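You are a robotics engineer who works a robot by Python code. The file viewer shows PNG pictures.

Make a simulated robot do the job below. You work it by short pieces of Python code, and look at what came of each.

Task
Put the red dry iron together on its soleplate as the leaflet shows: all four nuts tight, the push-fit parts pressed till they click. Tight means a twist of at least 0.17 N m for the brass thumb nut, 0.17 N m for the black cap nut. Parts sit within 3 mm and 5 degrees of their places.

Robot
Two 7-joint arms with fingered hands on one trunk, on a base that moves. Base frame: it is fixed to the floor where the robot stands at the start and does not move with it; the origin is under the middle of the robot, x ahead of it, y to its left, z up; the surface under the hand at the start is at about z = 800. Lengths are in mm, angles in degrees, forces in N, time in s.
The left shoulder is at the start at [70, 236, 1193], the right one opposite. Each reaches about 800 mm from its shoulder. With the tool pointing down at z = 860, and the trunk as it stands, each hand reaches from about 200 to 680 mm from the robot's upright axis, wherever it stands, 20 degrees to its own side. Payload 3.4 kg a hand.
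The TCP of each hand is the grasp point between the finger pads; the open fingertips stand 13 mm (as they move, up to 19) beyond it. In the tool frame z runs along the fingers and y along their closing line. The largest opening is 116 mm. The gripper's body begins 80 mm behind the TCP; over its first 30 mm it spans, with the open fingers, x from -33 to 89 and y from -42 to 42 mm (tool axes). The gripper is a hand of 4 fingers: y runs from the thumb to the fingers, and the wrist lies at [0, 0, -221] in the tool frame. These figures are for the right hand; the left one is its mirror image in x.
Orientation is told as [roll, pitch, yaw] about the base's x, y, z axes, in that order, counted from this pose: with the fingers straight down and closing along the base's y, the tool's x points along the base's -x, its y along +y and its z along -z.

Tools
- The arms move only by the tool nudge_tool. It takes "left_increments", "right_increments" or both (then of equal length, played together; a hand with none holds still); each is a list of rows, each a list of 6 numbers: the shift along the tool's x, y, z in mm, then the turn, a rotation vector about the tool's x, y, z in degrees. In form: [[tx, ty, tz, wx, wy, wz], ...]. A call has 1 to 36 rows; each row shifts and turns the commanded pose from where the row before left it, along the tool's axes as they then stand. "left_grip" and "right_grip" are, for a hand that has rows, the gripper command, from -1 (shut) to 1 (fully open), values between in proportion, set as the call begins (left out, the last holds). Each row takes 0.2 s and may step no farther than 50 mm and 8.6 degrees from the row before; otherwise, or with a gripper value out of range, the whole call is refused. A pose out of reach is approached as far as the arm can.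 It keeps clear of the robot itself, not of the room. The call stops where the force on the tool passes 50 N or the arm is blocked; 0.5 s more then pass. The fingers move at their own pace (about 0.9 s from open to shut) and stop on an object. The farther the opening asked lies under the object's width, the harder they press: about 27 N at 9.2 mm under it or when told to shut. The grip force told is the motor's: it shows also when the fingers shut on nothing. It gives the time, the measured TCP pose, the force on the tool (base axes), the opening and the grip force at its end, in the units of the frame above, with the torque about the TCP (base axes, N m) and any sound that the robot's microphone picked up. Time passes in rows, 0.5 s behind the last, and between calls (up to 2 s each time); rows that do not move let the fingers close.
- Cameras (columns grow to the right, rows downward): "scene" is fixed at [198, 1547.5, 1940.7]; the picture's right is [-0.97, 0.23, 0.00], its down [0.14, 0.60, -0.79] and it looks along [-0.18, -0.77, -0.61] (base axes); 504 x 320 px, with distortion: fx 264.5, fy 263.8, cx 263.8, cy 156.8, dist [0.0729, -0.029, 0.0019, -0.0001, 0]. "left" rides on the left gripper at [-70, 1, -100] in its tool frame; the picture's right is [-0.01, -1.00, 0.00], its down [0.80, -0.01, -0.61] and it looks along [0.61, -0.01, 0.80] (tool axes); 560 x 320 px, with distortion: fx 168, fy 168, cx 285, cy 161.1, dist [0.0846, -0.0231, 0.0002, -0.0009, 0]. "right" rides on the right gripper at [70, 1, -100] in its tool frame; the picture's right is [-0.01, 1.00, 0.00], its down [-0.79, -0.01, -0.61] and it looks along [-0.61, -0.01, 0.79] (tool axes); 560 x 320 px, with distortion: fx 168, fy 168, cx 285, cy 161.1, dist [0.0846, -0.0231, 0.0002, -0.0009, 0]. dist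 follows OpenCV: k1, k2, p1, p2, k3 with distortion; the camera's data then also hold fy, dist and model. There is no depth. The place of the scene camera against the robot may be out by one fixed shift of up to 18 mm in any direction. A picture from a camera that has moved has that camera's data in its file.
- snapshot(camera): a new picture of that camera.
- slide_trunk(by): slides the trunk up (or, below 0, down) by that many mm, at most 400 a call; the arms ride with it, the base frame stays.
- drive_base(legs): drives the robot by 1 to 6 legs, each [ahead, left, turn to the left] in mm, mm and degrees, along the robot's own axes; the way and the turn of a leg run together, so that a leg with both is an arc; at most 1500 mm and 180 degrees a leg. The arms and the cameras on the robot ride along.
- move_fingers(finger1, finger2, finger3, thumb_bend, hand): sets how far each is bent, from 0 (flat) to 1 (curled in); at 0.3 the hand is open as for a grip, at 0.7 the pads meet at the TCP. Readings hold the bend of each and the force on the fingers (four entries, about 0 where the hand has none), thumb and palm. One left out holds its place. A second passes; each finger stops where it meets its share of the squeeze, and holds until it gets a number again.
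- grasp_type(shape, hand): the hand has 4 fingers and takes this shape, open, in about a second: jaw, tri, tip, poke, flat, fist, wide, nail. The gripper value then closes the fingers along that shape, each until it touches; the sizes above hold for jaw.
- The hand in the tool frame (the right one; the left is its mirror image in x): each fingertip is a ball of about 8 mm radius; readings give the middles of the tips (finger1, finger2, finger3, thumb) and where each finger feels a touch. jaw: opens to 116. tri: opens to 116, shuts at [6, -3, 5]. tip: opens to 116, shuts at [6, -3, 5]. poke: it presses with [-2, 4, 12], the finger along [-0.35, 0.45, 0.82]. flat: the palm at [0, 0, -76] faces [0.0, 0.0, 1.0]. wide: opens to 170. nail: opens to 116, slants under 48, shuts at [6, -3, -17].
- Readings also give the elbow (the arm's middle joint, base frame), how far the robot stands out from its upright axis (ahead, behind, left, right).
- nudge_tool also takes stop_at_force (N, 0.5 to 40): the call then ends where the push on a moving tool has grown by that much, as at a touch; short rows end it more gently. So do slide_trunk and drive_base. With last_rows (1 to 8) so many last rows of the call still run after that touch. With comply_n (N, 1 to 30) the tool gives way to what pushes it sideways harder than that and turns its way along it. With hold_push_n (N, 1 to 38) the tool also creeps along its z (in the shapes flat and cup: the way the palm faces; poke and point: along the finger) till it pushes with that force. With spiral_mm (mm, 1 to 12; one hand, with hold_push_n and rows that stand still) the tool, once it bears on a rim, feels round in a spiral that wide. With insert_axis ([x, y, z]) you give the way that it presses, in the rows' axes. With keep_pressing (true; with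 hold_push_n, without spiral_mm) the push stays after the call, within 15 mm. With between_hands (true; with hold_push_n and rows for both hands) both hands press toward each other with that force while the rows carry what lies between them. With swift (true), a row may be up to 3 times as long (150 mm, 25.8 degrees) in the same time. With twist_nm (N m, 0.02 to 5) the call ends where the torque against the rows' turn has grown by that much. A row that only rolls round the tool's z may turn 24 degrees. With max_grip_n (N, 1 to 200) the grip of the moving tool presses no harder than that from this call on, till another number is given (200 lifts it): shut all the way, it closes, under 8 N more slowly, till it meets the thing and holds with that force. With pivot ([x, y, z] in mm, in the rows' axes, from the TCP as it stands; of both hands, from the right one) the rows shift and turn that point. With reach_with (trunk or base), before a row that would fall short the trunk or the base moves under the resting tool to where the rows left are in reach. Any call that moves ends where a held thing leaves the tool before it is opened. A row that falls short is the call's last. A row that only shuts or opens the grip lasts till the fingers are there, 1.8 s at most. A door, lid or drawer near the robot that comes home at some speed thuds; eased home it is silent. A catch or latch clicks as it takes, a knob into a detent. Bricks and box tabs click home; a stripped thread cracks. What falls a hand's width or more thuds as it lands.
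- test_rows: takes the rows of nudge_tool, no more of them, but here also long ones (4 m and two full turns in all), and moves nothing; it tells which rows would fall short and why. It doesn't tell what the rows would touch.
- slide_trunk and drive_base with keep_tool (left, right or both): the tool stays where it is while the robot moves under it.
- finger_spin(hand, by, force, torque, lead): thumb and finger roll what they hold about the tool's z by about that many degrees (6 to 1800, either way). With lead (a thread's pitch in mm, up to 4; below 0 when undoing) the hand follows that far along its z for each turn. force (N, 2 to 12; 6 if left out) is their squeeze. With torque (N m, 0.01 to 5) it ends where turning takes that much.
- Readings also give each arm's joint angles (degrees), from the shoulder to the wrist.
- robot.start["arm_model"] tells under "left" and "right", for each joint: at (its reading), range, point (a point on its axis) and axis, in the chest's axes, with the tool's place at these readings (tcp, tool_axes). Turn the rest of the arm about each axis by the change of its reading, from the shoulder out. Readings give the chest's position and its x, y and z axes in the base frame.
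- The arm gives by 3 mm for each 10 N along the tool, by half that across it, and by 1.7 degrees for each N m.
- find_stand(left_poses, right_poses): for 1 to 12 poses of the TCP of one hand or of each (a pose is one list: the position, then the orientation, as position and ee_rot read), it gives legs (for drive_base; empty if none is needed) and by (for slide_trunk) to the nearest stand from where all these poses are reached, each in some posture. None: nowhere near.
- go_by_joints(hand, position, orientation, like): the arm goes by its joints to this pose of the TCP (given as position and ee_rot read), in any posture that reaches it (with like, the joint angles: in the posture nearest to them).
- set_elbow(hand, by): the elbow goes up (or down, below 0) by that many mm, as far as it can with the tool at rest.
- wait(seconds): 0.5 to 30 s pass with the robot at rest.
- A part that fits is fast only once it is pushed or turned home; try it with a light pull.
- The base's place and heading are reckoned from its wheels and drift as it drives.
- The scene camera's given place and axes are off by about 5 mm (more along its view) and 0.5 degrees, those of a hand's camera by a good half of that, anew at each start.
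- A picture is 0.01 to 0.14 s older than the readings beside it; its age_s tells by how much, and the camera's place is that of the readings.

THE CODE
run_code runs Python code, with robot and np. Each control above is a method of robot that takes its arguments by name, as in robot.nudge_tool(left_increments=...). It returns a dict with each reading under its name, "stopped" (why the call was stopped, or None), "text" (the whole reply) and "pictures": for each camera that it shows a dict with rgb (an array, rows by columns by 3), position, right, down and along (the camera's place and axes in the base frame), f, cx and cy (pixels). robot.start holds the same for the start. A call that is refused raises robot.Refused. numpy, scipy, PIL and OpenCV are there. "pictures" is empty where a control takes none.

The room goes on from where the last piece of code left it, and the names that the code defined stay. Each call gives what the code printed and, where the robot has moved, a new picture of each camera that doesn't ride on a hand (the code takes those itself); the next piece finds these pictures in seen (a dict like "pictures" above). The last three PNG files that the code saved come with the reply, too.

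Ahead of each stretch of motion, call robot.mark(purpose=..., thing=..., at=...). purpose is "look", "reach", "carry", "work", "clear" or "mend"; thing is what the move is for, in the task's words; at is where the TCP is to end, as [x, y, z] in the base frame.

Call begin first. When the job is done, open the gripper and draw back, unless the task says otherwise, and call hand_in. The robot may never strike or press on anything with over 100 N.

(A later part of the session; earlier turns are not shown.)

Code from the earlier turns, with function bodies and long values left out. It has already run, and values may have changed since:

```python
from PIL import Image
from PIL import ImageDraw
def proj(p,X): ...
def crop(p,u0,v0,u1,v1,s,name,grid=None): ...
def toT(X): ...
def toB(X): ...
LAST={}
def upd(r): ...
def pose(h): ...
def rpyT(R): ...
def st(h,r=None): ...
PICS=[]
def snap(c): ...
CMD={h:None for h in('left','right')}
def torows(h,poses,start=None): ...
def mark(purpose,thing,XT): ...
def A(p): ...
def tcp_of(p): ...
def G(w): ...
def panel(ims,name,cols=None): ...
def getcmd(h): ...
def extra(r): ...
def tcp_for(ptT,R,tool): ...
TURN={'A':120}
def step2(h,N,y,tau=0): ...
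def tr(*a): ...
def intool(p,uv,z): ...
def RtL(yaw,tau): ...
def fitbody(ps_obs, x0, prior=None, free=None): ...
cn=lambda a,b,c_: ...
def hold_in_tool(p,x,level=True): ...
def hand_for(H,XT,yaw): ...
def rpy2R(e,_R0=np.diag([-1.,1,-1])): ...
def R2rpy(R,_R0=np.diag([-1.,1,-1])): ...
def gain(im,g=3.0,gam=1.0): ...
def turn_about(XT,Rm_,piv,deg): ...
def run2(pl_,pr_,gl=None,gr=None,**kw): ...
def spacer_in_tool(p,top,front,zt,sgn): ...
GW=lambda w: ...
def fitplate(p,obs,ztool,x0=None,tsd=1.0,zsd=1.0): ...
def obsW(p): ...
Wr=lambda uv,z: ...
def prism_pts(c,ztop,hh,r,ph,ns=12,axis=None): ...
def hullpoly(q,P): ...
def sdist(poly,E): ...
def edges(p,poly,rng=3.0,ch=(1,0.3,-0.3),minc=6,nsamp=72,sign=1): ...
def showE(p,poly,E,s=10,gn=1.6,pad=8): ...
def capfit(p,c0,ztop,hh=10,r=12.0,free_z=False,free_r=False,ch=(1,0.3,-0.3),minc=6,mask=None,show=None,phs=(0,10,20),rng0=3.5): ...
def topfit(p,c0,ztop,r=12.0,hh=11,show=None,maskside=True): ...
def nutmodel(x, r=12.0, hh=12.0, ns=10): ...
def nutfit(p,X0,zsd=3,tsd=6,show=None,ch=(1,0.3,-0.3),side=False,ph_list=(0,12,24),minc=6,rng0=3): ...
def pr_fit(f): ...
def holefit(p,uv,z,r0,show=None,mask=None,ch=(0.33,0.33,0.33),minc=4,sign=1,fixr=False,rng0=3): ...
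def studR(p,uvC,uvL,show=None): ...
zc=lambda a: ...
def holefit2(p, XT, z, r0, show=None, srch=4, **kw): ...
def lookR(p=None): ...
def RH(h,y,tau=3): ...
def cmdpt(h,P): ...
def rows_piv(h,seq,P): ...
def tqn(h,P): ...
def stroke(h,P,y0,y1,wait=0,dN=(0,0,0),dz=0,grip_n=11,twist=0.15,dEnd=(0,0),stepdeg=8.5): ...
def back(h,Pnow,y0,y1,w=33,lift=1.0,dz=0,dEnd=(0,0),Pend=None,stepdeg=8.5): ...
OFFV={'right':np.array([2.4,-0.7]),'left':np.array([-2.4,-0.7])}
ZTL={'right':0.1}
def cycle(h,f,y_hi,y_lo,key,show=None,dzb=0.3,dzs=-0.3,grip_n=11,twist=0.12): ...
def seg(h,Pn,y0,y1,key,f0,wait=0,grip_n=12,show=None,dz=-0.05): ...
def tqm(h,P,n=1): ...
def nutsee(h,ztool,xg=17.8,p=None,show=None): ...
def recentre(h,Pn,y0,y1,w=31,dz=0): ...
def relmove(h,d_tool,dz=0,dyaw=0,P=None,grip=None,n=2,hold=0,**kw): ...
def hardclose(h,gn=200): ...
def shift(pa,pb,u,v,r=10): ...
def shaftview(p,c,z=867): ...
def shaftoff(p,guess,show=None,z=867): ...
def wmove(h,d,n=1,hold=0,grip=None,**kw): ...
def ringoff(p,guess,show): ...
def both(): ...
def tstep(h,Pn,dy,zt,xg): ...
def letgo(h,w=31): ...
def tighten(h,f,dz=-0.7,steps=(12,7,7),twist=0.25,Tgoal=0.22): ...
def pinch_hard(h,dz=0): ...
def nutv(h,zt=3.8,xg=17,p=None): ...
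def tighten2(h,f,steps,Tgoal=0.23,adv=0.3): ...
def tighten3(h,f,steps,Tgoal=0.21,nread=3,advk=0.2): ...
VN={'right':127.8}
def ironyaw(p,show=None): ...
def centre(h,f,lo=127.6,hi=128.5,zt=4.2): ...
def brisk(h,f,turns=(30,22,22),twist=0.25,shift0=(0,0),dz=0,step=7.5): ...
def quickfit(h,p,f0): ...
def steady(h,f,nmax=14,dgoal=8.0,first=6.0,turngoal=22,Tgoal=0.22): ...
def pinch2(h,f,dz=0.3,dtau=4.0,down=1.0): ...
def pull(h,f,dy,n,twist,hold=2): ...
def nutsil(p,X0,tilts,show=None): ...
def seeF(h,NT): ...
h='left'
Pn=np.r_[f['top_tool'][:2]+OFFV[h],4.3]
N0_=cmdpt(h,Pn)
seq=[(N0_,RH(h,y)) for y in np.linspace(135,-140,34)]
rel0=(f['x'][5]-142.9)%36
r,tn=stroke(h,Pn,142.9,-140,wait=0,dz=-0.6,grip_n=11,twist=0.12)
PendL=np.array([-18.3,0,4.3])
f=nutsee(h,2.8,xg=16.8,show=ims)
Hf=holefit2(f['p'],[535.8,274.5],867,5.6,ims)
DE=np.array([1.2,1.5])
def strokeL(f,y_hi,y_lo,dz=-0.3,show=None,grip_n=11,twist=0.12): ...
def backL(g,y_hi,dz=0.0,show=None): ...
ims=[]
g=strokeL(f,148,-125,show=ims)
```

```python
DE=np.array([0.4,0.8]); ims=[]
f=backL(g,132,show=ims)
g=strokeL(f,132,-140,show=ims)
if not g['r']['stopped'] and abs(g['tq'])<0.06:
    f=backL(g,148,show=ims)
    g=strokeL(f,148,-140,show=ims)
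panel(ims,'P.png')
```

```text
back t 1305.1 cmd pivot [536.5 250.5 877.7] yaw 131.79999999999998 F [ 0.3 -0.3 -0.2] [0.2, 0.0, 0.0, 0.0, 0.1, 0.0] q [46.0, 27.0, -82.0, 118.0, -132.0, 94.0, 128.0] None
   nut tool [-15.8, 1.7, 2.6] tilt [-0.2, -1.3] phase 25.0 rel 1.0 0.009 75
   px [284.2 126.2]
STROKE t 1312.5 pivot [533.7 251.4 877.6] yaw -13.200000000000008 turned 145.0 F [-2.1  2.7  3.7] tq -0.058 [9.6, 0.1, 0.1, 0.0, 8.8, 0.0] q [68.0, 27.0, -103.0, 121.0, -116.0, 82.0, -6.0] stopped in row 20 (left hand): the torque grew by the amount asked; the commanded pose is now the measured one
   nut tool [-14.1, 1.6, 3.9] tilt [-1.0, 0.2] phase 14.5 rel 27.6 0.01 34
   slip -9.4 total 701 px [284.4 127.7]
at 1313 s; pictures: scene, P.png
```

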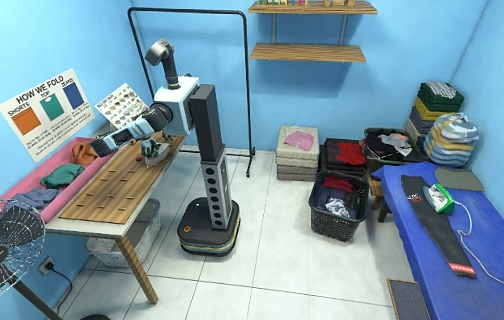

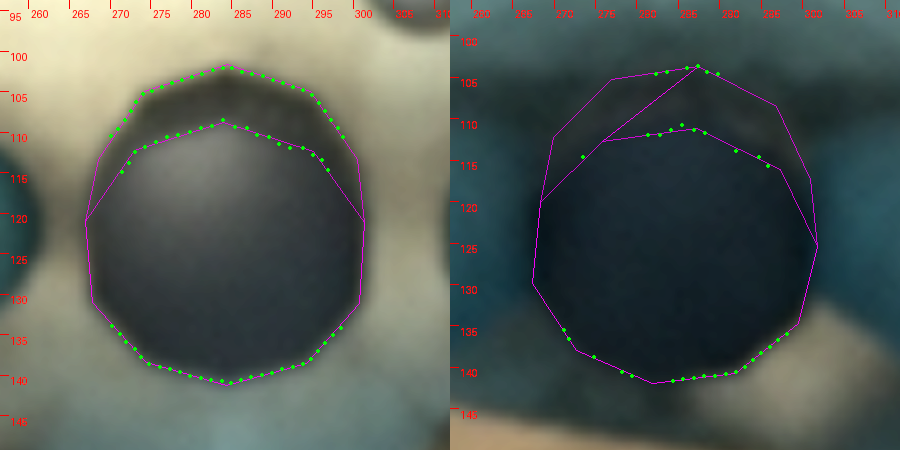

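```python
pL=g['p']; gain(Image.fromarray(pL['rgb']).resize((1680,960),Image.LANCZOS),1.4,0.85).save('l.png')
t,R=pose(h); print([toT(t+R@np.array(x)) for x in LAST['left_fingertips']], LAST['left_touch'], LAST['left_torque'], g['x'][:3], f['x'][:3], rpyT(R), cmdpt(h,g['Pn']))
```

```text
[array([539. , 266.9, 877.8]), array([498.6, 256.6, 883.3]), array([496.5, 249.5, 878.9]), array([531.3, 234.9, 877.7])] [[-17.9, 12.3, 4.4], None, None, [-18.1, -9.1, 3.3]] [0.07, -0.18, -0.02] [533.  251.7 878.6] [536.5 247.9 881.2] [  0.2   3.2 -13.2] [535.3 252.2 876.9]
at 1313 s; pictures: scene, l.png
```

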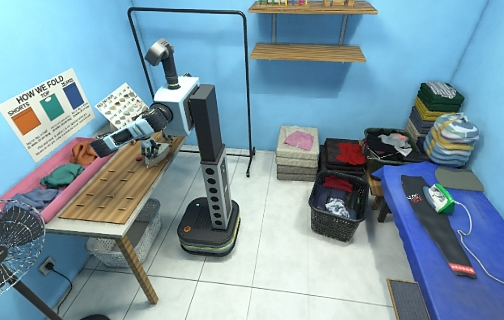

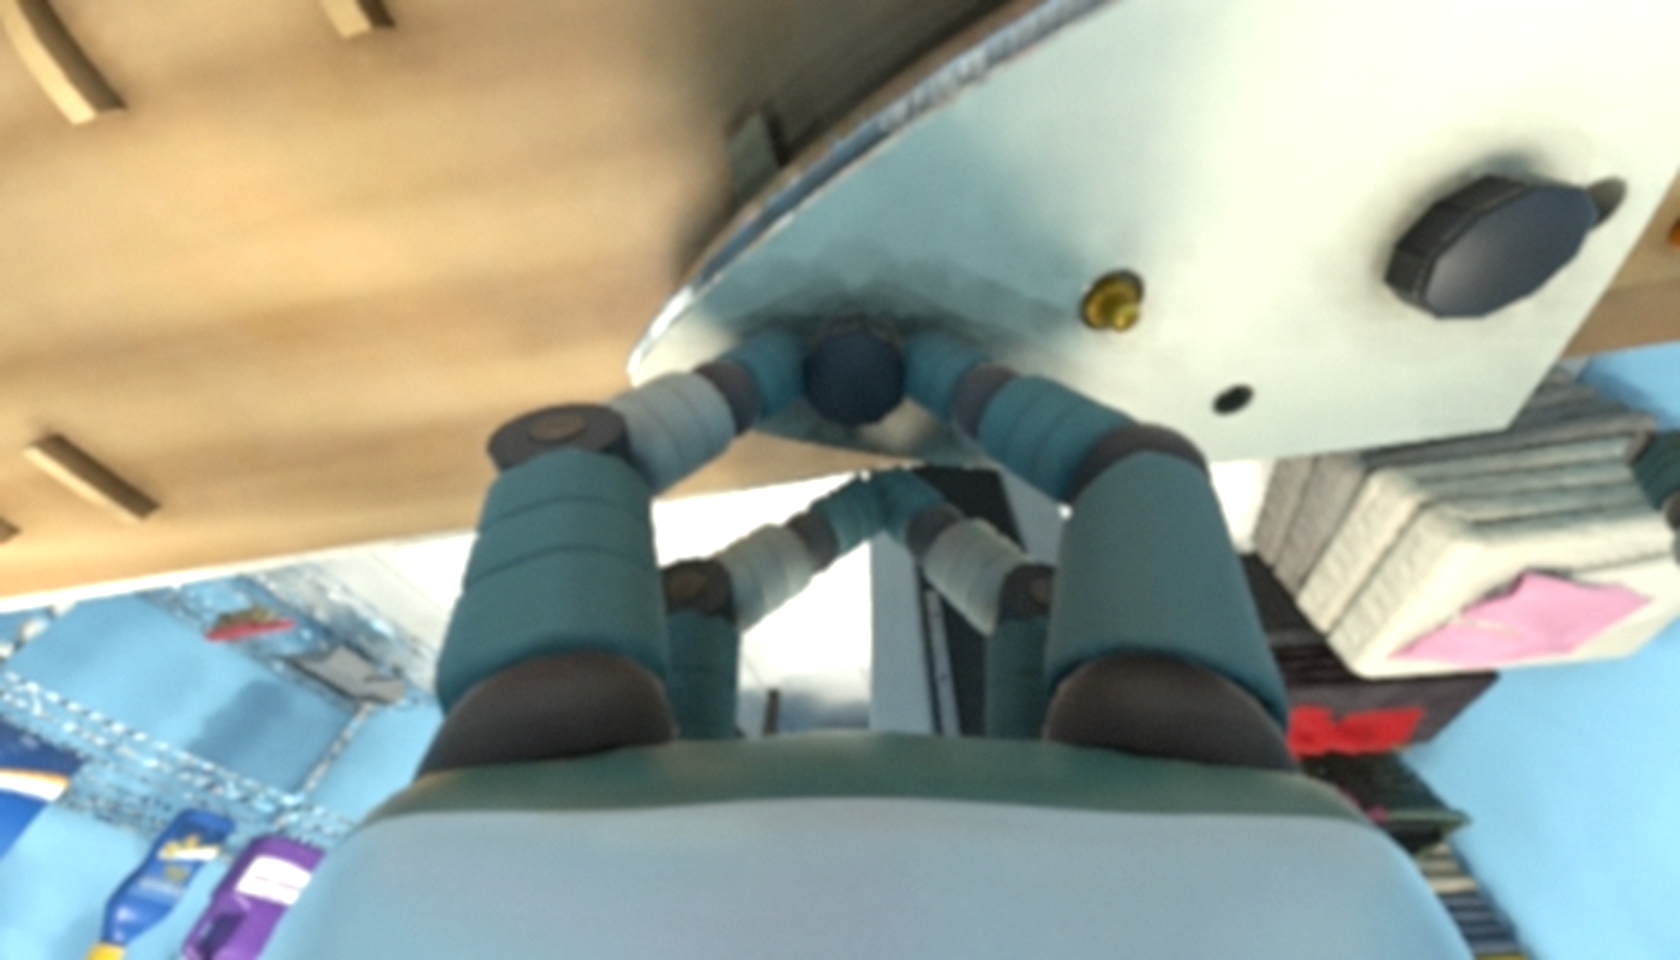

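```python
ims=[]; Pn=np.r_[g['top_tool'][:2]+OFFV[h]+[-0.8,0],4.3]; rel0=(g['x'][5]-g['yaw'])%36
mark('work','front black cap nut',tcp_for(cmdpt(h,Pn),RH(h,-140),Pn))
r,tn=stroke(h,Pn,-13.2,-140,wait=1,dN=(0,0,1.0),dz=0,grip_n=11,twist=0.13); TURN['F']+=tn
g=nutsee(h,3.3,xg=15,show=ims); print(rel0,proj(A(g['p']),toB(g['x'][:3])),g['x'][:3],TURN['F'],cmdpt(h,Pn)); g['Pn']=Pn; g['y_lo']=rpyT(pose(h)[1])[2]; g['de']=np.zeros(2); panel(ims,'P.png')
```

```text
STROKE t 1317.2 pivot [534.1 250.1 877.5] yaw -140.0 turned 126.8 F [1.2 1.6 0.5] tq -0.014 [9.5, 0.0, 0.0, 0.0, 9.8, 0.0] q [84.0, 23.0, -117.0, 120.0, -112.0, 70.0, -127.0] None
   nut tool [-13.9, 0.6, 3.3] tilt [0.2, -1.4] phase 33.9 rel 29.9 0.012 66
27.628328506490604 [285.9 128.3] [535.1 253.9 880.2] 827.6999999999998 [534.5 250.  878.5]
at 1317 s; pictures: scene, P.png
```

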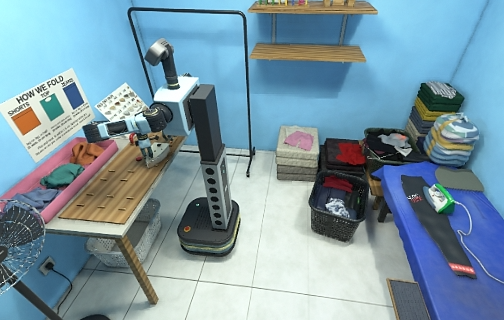

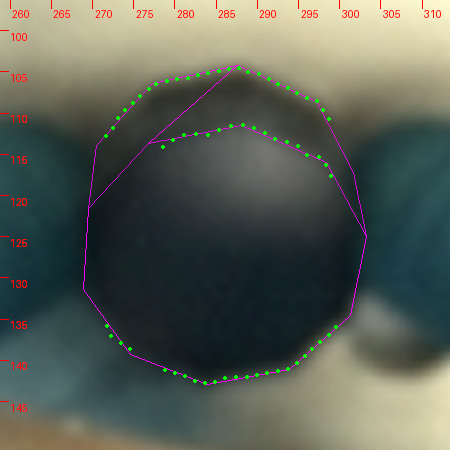

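```python
ims=[]; ZTL[h]=3.3
def yhi(g,lo=122,hi=153):
    ys=[y for y in g['x'][5]+36*np.arange(0,6) if lo<=y<=hi]
    return float(ys[-1]) if ys else 148.
for k in range(2):
    y1=yhi(g); f=backL(g,y1,show=ims)
    g=strokeL(f,y1,max(-142,y1-288),dz=0,show=ims,twist=0.13)
    if g['r']['stopped'] or g['tq']>0.05 or abs(g['slip'])>10: break
panel(ims,'P.png')
```

```text
back t 1324.9 cmd pivot [534.7 250.2 878.2] yaw 141.9 F [-0.5  0.4  0.4] [0.0, 0.0, 0.0, 0.1, 0.0, 0.0] q [44.0, 26.0, -80.0, 118.0, -134.0, 96.0, 137.0] None
   nut tool [-17.1, -0.3, 3.6] tilt [0.4, -0.7] phase 35.0 rel 1.0 0.013 75
   px [287.3 123.8]
STROKE t 1333.6 pivot [536.  251.2 877.8] yaw -142.09999999999997 turned 284.0 F [-1.9 -0.5  0.5] tq 0.042 [6.9, 0.1, 0.0, 0.0, 8.2, 0.0] q [85.0, 23.0, -117.0, 119.0, -112.0, 70.0, -130.0] None
   nut tool [-15.4, -0.3, 4.1] tilt [-0.4, -1.4] phase 15.8 rel 13.9 0.012 64
   slip 12.9 total 1112 px [287.2 125.8]
at 1334 s; pictures: scene, P.png
```

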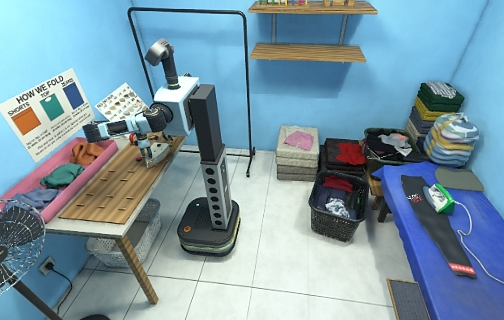

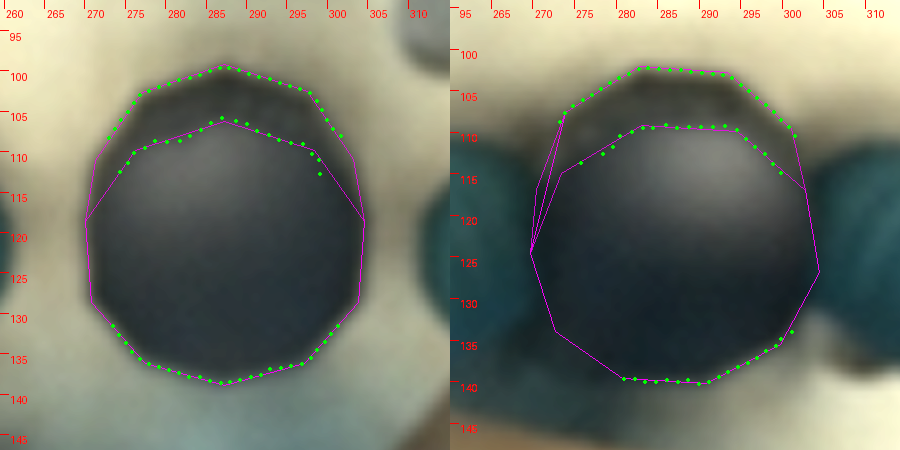

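```python
print(f['x'][:3],g['x'][:3]); ims=[]; ZTL[h]=4.0
y1=float(g['x'][5]+108); f=backL(g,y1,dz=-0.4,show=ims); print(f['x'][:3])
g=strokeL(f,y1,y1-17,dz=0,show=ims,twist=0.13); print(g['x'][:3])
panel(ims,'P.png')
```

```text
[535.1 249.7 879.4] [538.1 253.9 878.7]
back t 1343.1 cmd pivot [535.8 252.1 877.5] yaw 123.5 F [-0.6 -0.   0. ] [0.0, 0.0, 0.0, 0.0, 0.0, 0.1] q [47.0, 27.0, -83.0, 118.0, -131.0, 93.0, 120.0] None
   nut tool [-15.5, 2.4, 4.2] tilt [0.2, -1.5] phase 16.6 rel 1.1 0.01 75
   px [283.2 125.5]
[536.3 249.8 878.9]
STROKE t 1344.6 pivot [534.9 249.3 877.9] yaw 106.8 turned 16.7 F [-0.5  1.   1.8] tq -0.031 [0.2, 0.0, 0.1, 0.1, 0.1, 0.1] q [49.0, 28.0, -85.0, 119.0, -129.0, 91.0, 105.0] None
   nut tool [-15.9, 1.9, 3.1] tilt [-0.2, -2.1] phase 17.9 rel 19.0 0.015 54
   slip 18.0 total 1128 px [284.  125.7]
[534.8 249.3 880.1]
at 1345 s; pictures: scene, P.png
```

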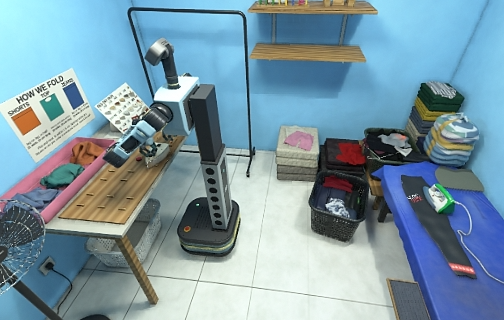

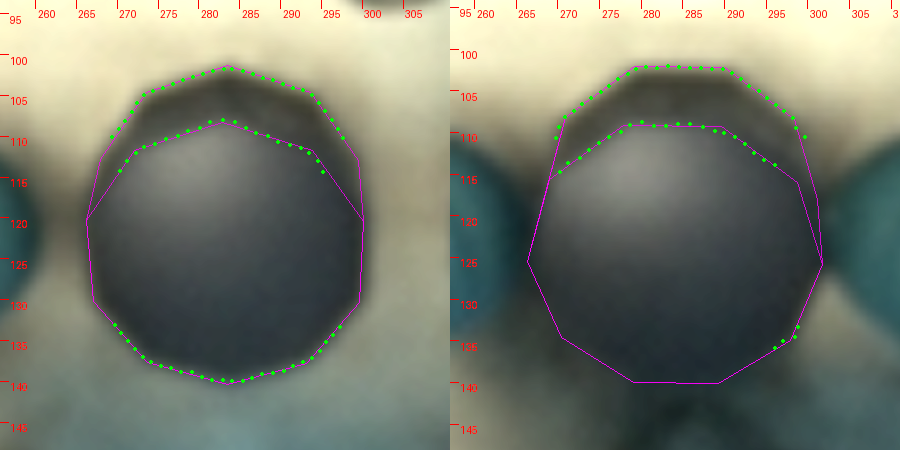

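```python
ims=[]; TURN['F']-=17
Pn=np.r_[g['top_tool'][:2]+OFFV[h],4.3]; ph0=g['x'][5]
r,tn=stroke(h,Pn,106.8,82,wait=3,dN=(0,0,0.4),dz=0,grip_n=11,twist=0.13)
g=nutsee(h,3.8,xg=16,show=ims); print(ph0,g['x'][5],proj(A(g['p']),toB(g['x'][:3])),g['x'][:3],cmdpt(h,Pn)); panel(ims,'P.png')
```

```text
STROKE t 1346.9 pivot [535.4 249.4 876.9] yaw 82.10000000000001 turned 24.7 F [-2.  -0.9  1.7] tq 0.067 [10.2, 0.0, 0.1, 0.0, 8.0, 0.0] q [53.0, 28.0, -89.0, 119.0, -126.0, 88.0, 83.0] None
   nut tool [-15.4, 2.2, 3.8] tilt [-0.1, -0.2] phase 34.8 rel 24.6 0.014 66
17.85197149864687 34.77342418571529 [283.5 125.8] [533.6 248.3 877.8] [535.2 250.7 878.2]
at 1348 s; pictures: scene, P.png
```

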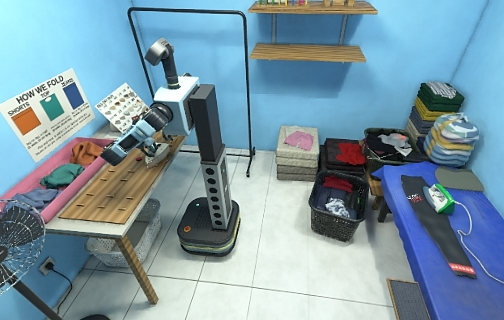

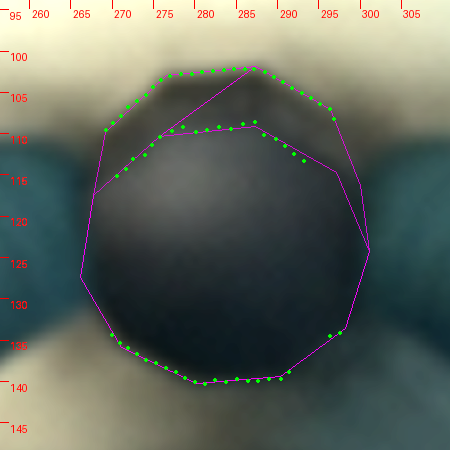

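```python
TURN['F']+=19
r=wmove(h,[0,0,0.5],n=1) if False else None
for k in range(2):
    ph0=g['x'][5]; y0=rpyT(getcmd(h)[1])[2]; Pn=np.r_[g['top_tool'][:2]+OFFV[h],4.3]
    r,tn=stroke(h,Pn,y0,y0-16,wait=0,dz=0.5 if k==0 else 0,grip_n=11,twist=0.13,stepdeg=5.5)
    g=nutsee(h,3.8,xg=16); d=-((g['x'][5]-ph0+26)%36-26); TURN['F']+=d; print('nut turned',round(d,1),proj(A(g['p']),toB(g['x'][:3])),g['x'][:3],cmdpt(h,Pn))
    if d<8: break
```

```text
STROKE t 1351.3 pivot [534.7 251.9 877.5] yaw 65.99999999999999 turned 16.1 F [-1.6 -1.4 -0.2] tq 0.022 [10.5, 0.0, 0.0, 0.1, 8.6, 0.0] q [56.0, 28.0, -91.0, 119.0, -124.0, 87.0, 68.0] None
   nut tool [-13.9, 2.4, 4.4] tilt [1.5, -0.4] phase 23.0 rel 28.8 0.008 55
nut turned 11.8 [283.2 127.6] [533.5 248.1 877.9] [535.6 250.2 878.6]
STROKE t 1354.5 pivot [533.7 249.5 877.6] yaw 50.2 turned 15.8 F [-2.1  2.  -0.2] tq 0.087 [11.2, 0.0, 0.0, 0.0, 7.2, 0.1] q [58.0, 28.0, -94.0, 119.0, -122.0, 86.0, 53.0] None
   nut tool [-12.2, 2.4, 5.1] tilt [1.0, -0.7] phase 10.6 rel 32.4 0.013 35
nut turned 12.3 [283.2 129.4] [532.  248.3 877.5] [535.4 248.6 878.6]
at 1357 s; pictures: scene
```

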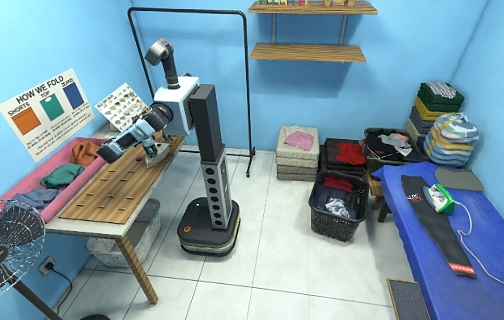

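```python
def stroke(h,P,y0,y1,wait=0,dN=(0,0,0),dz=0,grip_n=11,twist=0.15,dEnd=(0,0),stepdeg=8.5):
    N0_=cmdpt(h,P)+np.array(dN,float); n=int(np.ceil(abs(y1-y0)/stepdeg)); assert n+min(wait,1)<=36
    seq=[(N0_+np.r_[np.array(dEnd)*f,dz*f],RH(h,y0+(y1-y0)*f)) for f in np.arange(1,n+1)/n]
    ya=rpyT(pose(h)[1])[2]
    rows=([[0.]*6] if wait else [])+rows_piv(h,seq,P)
    r=upd(robot.nudge_tool(**{h+'_increments':rows,h+'_grip':-1},max_grip_n=grip_n,twist_nm=twist)); CMD[h]=None; t,R=pose(h)
    yb=rpyT(R)[2]; turned=(ya-yb)%360
    print('STROKE t',LAST['clock'],'pivot',toT(t+R@P),'yaw',yb,'turned',round(turned,1),'F',toT(LAST[h+'_force']),'tq',tqn(h,P),LAST[h+'_finger forces'],'q',np.round(LAST[h+'_joint angles']).tolist(),r['stopped']); extra(r); return r,turned
ims=[]
pc,Rc=getcmd(h); Pn=np.r_[g['top_tool'][:2]+OFFV[h]+[-0.8,0],4.3]; N0_=cmdpt(h,Pn); N0_[2]=878.3
R1=RH(h,47.0); p1=toB(N0_)-R1@PendL
rows=[[0.]*6]+torows(h,[((pc+p1)/2,RH(h,48.5)),(p1,R1)],start=(pc,Rc))
mark('work','front black cap nut',toT(p1))
r=upd(robot.nudge_tool(left_increments=rows,left_grip=G(31))); CMD[h]=None; st(h); extra(r)
ZTL[h]=4.2; f=nutsee(h,4.2,xg=16.5,show=ims); print(proj(A(f['p']),toB(f['x'][:3])),f['x'][:3]); panel(ims,'P.png')
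```

```text
left t 1358.9 T [522.1 235.  884.1] rpyT [ 0.   2.9 47. ] F [ 0.3 -0.4  0.2] Tq [0.02, -0.02, 0.01] w 30.1 ff 0.0 [0.0, 0.1, 0.0, 0.0, 0.1, 0.0] q [58.0, 27.0, -94.0, 120.0, -122.0, 86.0, 51.0] stopped None
   nut tool [-17.4, 1.6, 5.0] tilt [1.8, -0.7] phase 8.8 rel 33.7 0.018 59
[284.4 122.4] [531.9 248.5 877. ]
at 1359 s; pictures: scene, P.png
```

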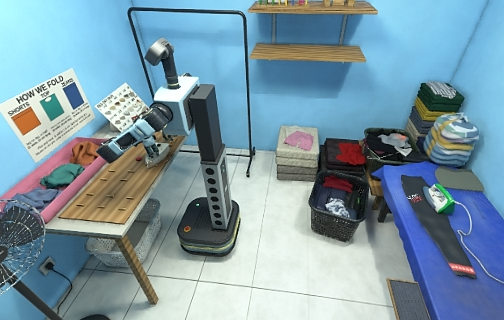

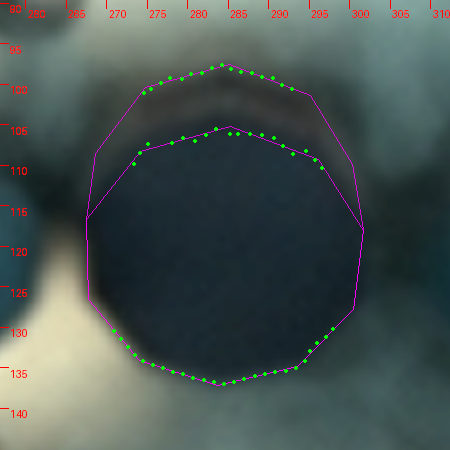

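```python
ims=[]; DE=np.array([0.4,0.8])
g=strokeL(f,47,-142,dz=-0.4,show=ims,twist=0.13); print(g['x'][:3],LAST['left_fingertips'],cmdpt(h,g['Pn'])); panel(ims,'P.png')
```

```text
STROKE t 1364.8 pivot [534.1 250.5 877.4] yaw -142.5 turned 189.5 F [ 0.2  2.9 -0.3] tq 0.03 [8.9, 0.0, 0.0, 0.0, 11.6, 0.0] q [85.0, 23.0, -118.0, 120.0, -112.0, 70.0, -130.0] None
   nut tool [-16.4, 1.4, 4.2] tilt [-1.3, -1.5] phase 33.1 rel 31.4 0.019 69
   slip -2.3 total 1344 px [284.8 124.2]
[536.6 253.  878.1] [[-19.3, 18.4, 4.3], [19.4, 0.0, 0.5], [18.9, -8.5, 5.4], [-19.1, -15.8, 4.1]] [534.  250.3 877.8]
at 1367 s; pictures: scene, P.png
```

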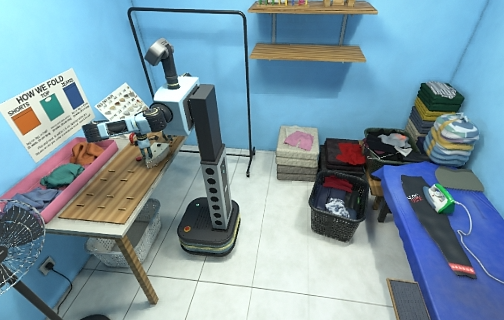

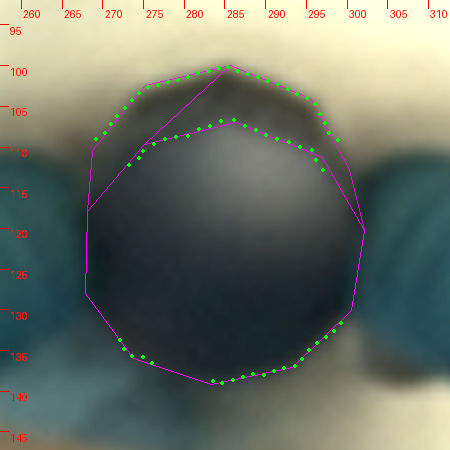

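```python
ims=[]; ZTL[h]=4.2
y1=yhi(g); f=backL(g,y1,dz=0.4,show=ims); print(f['x'][:3])
g=strokeL(f,y1,max(-142,y1-288),dz=-0.3,show=ims,twist=0.13); print(g['x'][:3],LAST['left_fingertips'],cmdpt(h,g['Pn']))
panel(ims,'P.png')
```

```text
back t 1376.9 cmd pivot [534.6 250.3 877.6] yaw 141.09999999999997 F [-0.1 -0.   1.4] [0.1, 0.0, 0.0, 0.1, 0.1, 0.0] q [44.0, 26.0, -80.0, 118.0, -134.0, 95.0, 136.0] None
   nut tool [-17.1, -0.2, 4.2] tilt [0.0, -0.8] phase 0.3 rel 3.1 0.012 76
   px [287.1 123.4]
[535.7 248.  878.9]
STROKE t 1386.6 pivot [535.7 251.8 877.4] yaw -142.0 turned 283.1 F [-0.7  0.6  1.4] tq 0.076 [9.4, 0.0, 0.0, 0.0, 11.3, 0.0] q [85.0, 22.0, -118.0, 119.0, -112.0, 69.0, -129.0] None
   nut tool [-15.5, -0.5, 5.4] tilt [-0.5, -1.3] phase 34.6 rel 32.4 0.012 66
   slip -6.6 total 1627 px [287.5 124.8]
[537.9 253.  876.5] [[-20.0, 15.5, 3.8], [19.4, 17.3, 9.4], [19.5, 6.7, -1.4], [-18.6, -18.0, 4.2]] [535.3 251.8 877.2]
at 1387 s; pictures: scene, P.png
```

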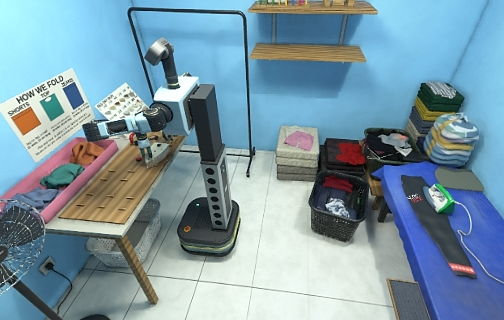

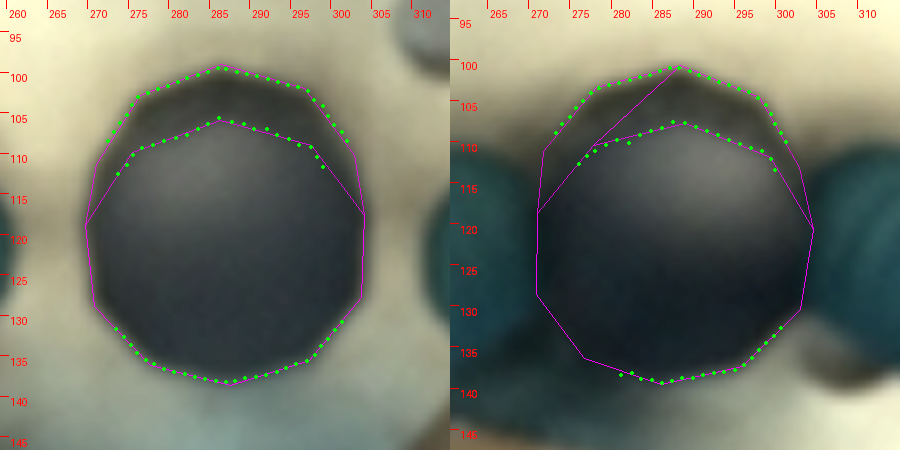

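```python
ims=[]; ZTL[h]=4.8
y1=yhi(g); f=backL(g,y1,dz=0.8,show=ims); print(f['x'][:3])
g=strokeL(f,y1,y1-16,dz=0,show=ims,twist=0.13); print(g['x'][:3],LAST['left_fingertips'],cmdpt(h,g['Pn']))
panel(ims,'P.png')
```

```text
back t 1394.0 cmd pivot [534.8 251.1 876.7] yaw 142.60000000000002 F [-0.4 -1.2  1.2] [0.0, 0.1, 0.0, 0.0, 0.0, 0.1] q [44.0, 27.0, -80.0, 118.0, -134.0, 95.0, 137.0] None
   nut tool [-16.6, 0.6, 4.6] tilt [0.7, -1.2] phase 1.4 rel 2.8 0.012 76
   px [285.9 123.8]
[536.4 250.3 877.4]
STROKE t 1396.5 pivot [536.8 249.9 877.9] yaw 126.8 turned 15.8 F [ 0.5 -3.3  3.6] tq 0.012 [1.4, 0.1, 0.1, 0.0, 0.3, 0.0] q [47.0, 27.0, -83.0, 118.0, -132.0, 93.0, 123.0] None
   nut tool [-18.3, 0.8, 5.4] tilt [-0.1, -2.3] phase 1.2 rel 18.4 0.015 74
   slip 15.6 total 1643 px [285.6 121. ]
[536.7 250.4 876.6] [[-18.7, 17.6, 4.5], [18.4, 6.7, 5.3], [19.4, -9.5, 5.0], [-18.0, -18.0, 6.6]] [535.4 251.3 877.1]
at 1397 s; pictures: scene, P.png
```

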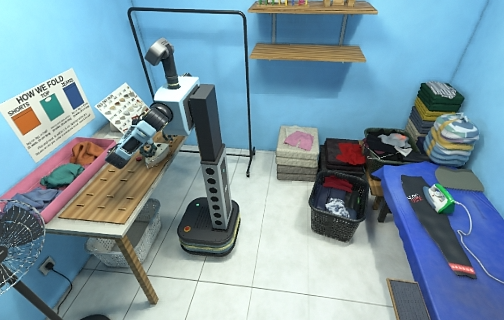

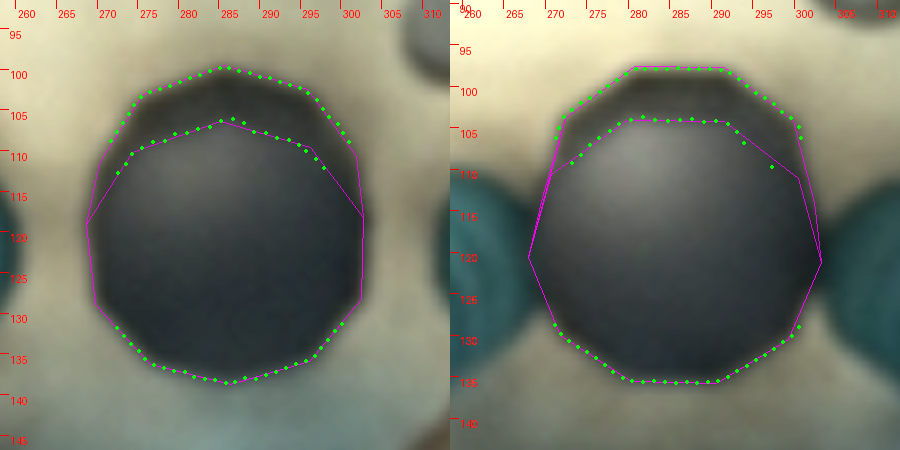

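```python
TURN['F']-=16
pc,Rc=getcmd(h); P=np.array([-19.2,0,4.3]); N0_=pc+Rc@P
y2=109.3; R2=RH(h,y2,7); Rm=RH(h,118,5)
nutW=pc+Rc@np.r_[g['top_tool'][:2]+OFFV[h],4.3]   # nut axis in the commanded frame
Pt=np.array([-16.4+OFFV[h][0],0.8+OFFV[h][1],4.3])
Nn=nutW.copy(); Nn[2]=878.0
p2=Nn-R2@Pt; pm=(nutW+Nn)/2+[0,0,0.5]-Rm@((Pt+np.r_[g['top_tool'][:2]+OFFV[h],4.3])/2)
mark('work','front black cap nut',toT(p2))
rows=[[0,0,-0.5,0,0,0]]; st0=(pc+Rc@[0,0,-0.5],Rc)
Rq=RH(h,122.5,4); pq=nutW+[0,0,0.9]-Rq@np.r_[g['top_tool'][:2]+OFFV[h],4.3]
rows+=torows(h,[(pq,Rq),(pm,Rm),((Nn+[0,0,0.2])-RH(h,113,6.2)@Pt,RH(h,113,6.2)),(p2,R2)],start=st0)
r=upd(robot.nudge_tool(left_increments=rows,left_grip=G(40))); CMD[h]=None; st(h); extra(r)
f=nutv(h,5.0,16.4); t,R=pose(h); print(toT(t+R@P),cmdpt(h,P)); crop(f['p'],235,75,335,175,8,'c.png',5)
```

```text
left t 1399.5 T [540.3 235.3 884.8] rpyT [ -0.1   6.9 109.2] F [-1.  -0.8  1.2] Tq [0.04, 0.04, -0.03] w 40.1 ff 0.0 [0.0, 0.0, 0.1, 0.0, 0.0, 0.0] q [48.0, 31.0, -85.0, 122.0, -131.0, 87.0, 107.0] stopped None
   nut tool [-14.5, 0.4, 6.3] tilt [-0.8, -1.6] phase 0.4 rel 35.1 0.017 73
   px [286.1 125.6]
[534.2 252.8 878.2] [533.7 254.1 877.6]
at 1402 s; pictures: scene, c.png
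```

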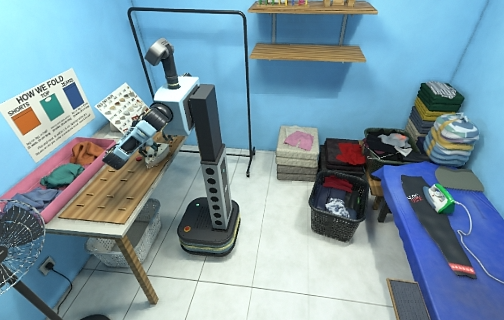

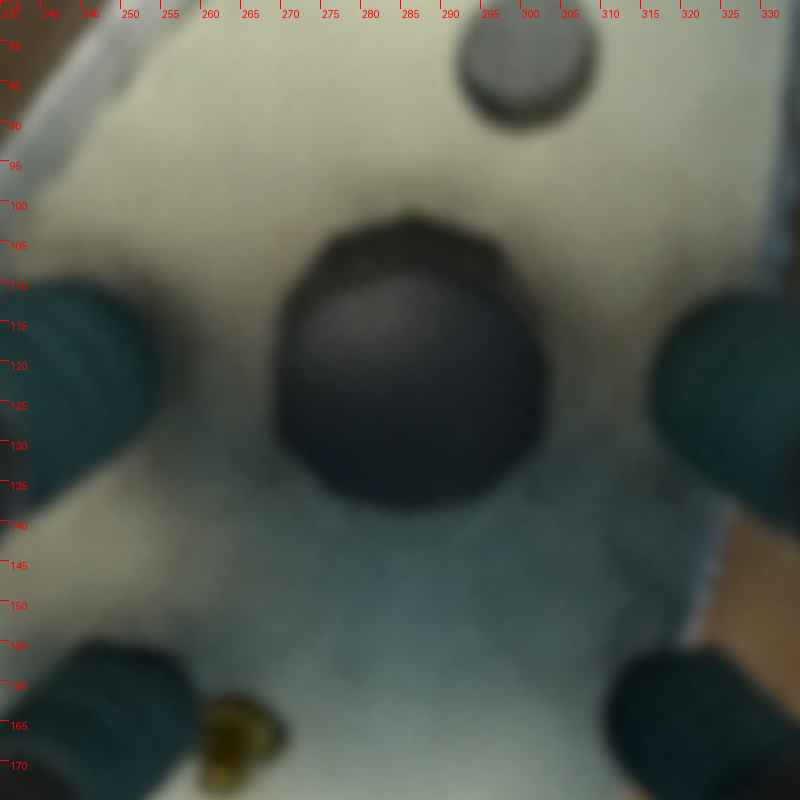

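```python
relmove(h,[0.7,0],n=1,hold=1); f=nutv(h,5.5,16.0)
if 123.2<f['uv'][1]<124.8:
    f=pinch2(h,f,dz=0.0,down=0.7)
    crop(f['p'],235,75,335,175,8,'c.png',5)
```

```text
left t 1404.3 T [540.5 235.3 884.8] rpyT [  0.    7.  109.3] F [ 0.5 -0.6  2.7] Tq [0.0, 0.09, 0.03] w 40.1 ff 0.1 [0.0, 0.0, 0.0, 0.1, 0.0, 0.0] q [48.0, 31.0, -85.0, 122.0, -131.0, 87.0, 107.0] stopped None
   nut tool [-14.7, 0.7, 6.2] tilt [-0.5, -1.8] phase 1.1 rel 35.8 0.015 73
   px [285.8 125.3]
at 1404 s; pictures: scene
```

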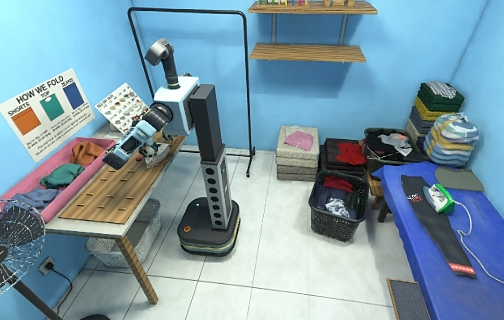

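```python
relmove(h,[0.3,0],dz=0.5,n=1,hold=1); f=nutv(h,6.0,16.0)
if 123.2<f['uv'][1]<124.9:
    f=pinch2(h,f,dz=0.0,down=1.0)
    crop(f['p'],235,75,335,175,8,'c.png',5)
```

```text
left t 1407.2 T [538.7 235.8 885.2] rpyT [ -0.1   7.  109.3] F [ 0.5  0.4 -1. ] Tq [-0.02, 0.02, 0.0] w 40.1 ff 0.1 [0.0, 0.1, 0.0, 0.0, 0.0, 0.1] q [48.0, 31.0, -85.0, 122.0, -131.0, 87.0, 108.0] stopped None
  | heard: pop
   nut tool [-14.3, 0.8, 7.7] tilt [-0.1, -2.3] phase 0.2 rel 34.8 0.014 74
   px [285.6 124.9]
left t 1409.8 T [541.2 233.9 885.1] rpyT [ -0.    7.  109.1] F [ 0.9 -2.8 -1.1] Tq [-0.03, -0.0, -0.03] w 13.7 ff 26.3 [23.7, 0.0, 0.0, 0.0, 25.2, 0.1] q [48.0, 31.0, -85.0, 122.0, -131.0, 87.0, 108.0] stopped None
left t 1410.9 T [540.1 234.9 885.5] rpyT [ -0.1   7.  109.1] F [ 1.  -2.2 -0.3] Tq [-0.01, -0.0, -0.02] w 17.8 ff 22.5 [23.0, 0.0, 0.0, 0.0, 23.0, 0.0] q [48.0, 31.0, -85.0, 122.0, -131.0, 87.0, 108.0] stopped None
[286.6 123. ] -1.1 [-16.2   0.1   6.7]
left t 1412.1 T [539.  233.8 884.4] rpyT [  0.    3.1 109.1] F [ 1.2 -3.3  0.4] Tq [-0.0, -0.04, 0.01] w 17.8 ff 23.2 [23.0, 0.1, 0.1, 0.0, 23.1, 0.0] q [49.0, 28.0, -86.0, 119.0, -130.0, 91.0, 108.0] stopped None
[286.5 122.9] -0.9 [-16.7   0.2   5.7] [[-18.5, 15.7, 4.1], [18.4, 25.4, 5.2], [18.6, -23.1, 3.6], [-19.0, -17.2, 3.6]]
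at 1412 s; pictures: scene, c.png
```

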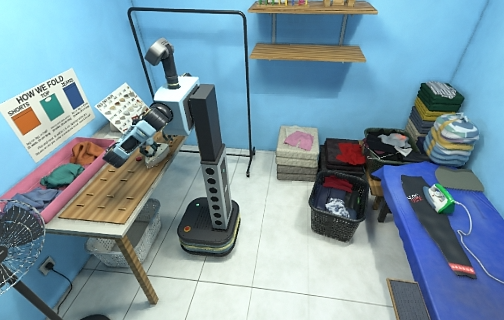

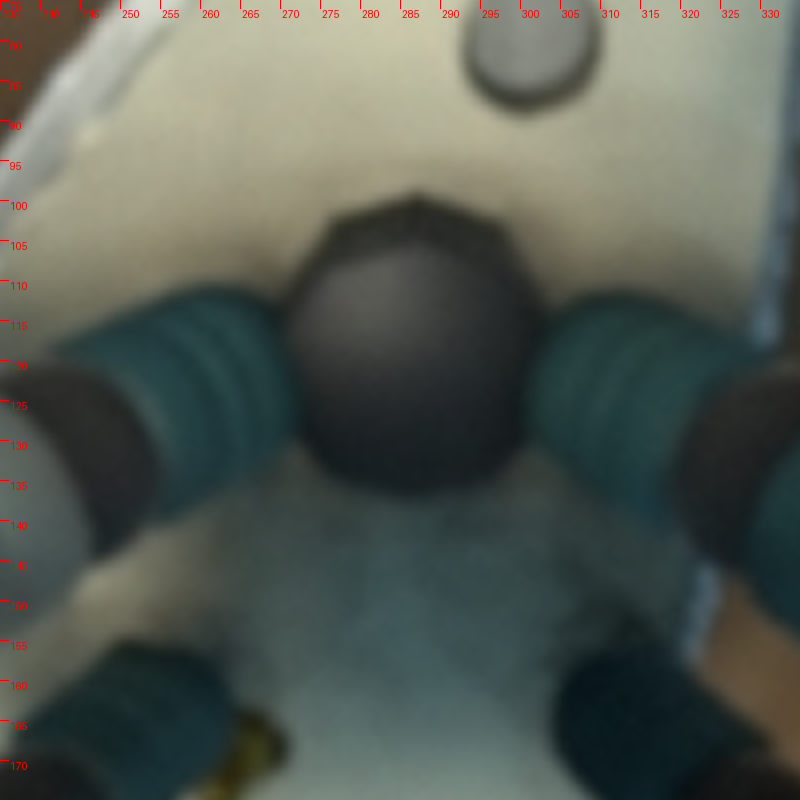

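```python
Xs=[533.5,191.5,868]; L=[]
for p in PICS[660:]:
    if p['cam']=='left':
        q=A(p); uv=proj(q,toB(Xs)); 
        if not np.isnan(uv).any() and 5<uv[0]<555 and 5<uv[1]<235: L.append((p['id'],uv,rpyT(tcp_of(p)[1])[2]))
print([(i,np.round(u).tolist(),round(y)) for i,u,y in L])
ims=[]
for i,uv,y in L[-24:]:
    im=gain(crop(PICS[i],uv[0]-14,uv[1]-14,uv[0]+14,uv[1]+14,10.7,None,5),1.5,0.85); ImageDraw.Draw(im).text((2,285),f'{i} yaw {y:.0f}',fill=(255,255,0)); ims.append(im)
panel(ims,'P.png',cols=6)
pR=snap('right'); crop(pR,0,40,60,100,12,'c.png',5)
```

```text
[(664, [224.0, 131.0], 148), (665, [224.0, 140.0], 148), (666, [224.0, 146.0], 148), (667, [223.0, 146.0], 148), (669, [224.0, 147.0], 148), (670, [225.0, 147.0], 148), (671, [234.0, 165.0], 143), (672, [234.0, 165.0], 143), (673, [234.0, 165.0], 143), (674, [231.0, 145.0], 143), (675, [229.0, 152.0], 143), (676, [228.0, 152.0], 143), (677, [206.0, 47.0], -140), (678, [223.0, 145.0], 148), (679, [226.0, 15.0], -125), (680, [239.0, 158.0], 132), (681, [372.0, 101.0], -13), (682, [203.0, 49.0], -140), (683, [232.0, 153.0], 142), (684, [204.0, 45.0], -142), (685, [245.0, 166.0], 123), (686, [265.0, 171.0], 107), (687, [291.0, 174.0], 82), (688, [308.0, 172.0], 66), (689, [324.0, 166.0], 50), (690, [330.0, 160.0], 47), (691, [200.0, 47.0], -142), (692, [233.0, 152.0], 141), (693, [205.0, 47.0], -142), (694, [228.0, 153.0], 143), (695, [242.0, 163.0], 127), (696, [264.0, 170.0], 109), (697, [263.0, 170.0], 109), (698, [263.0, 168.0], 109), (699, [263.0, 168.0], 109), (700, [263.0, 171.0], 109)]
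at 1412 s; pictures: P.png, c.png
```

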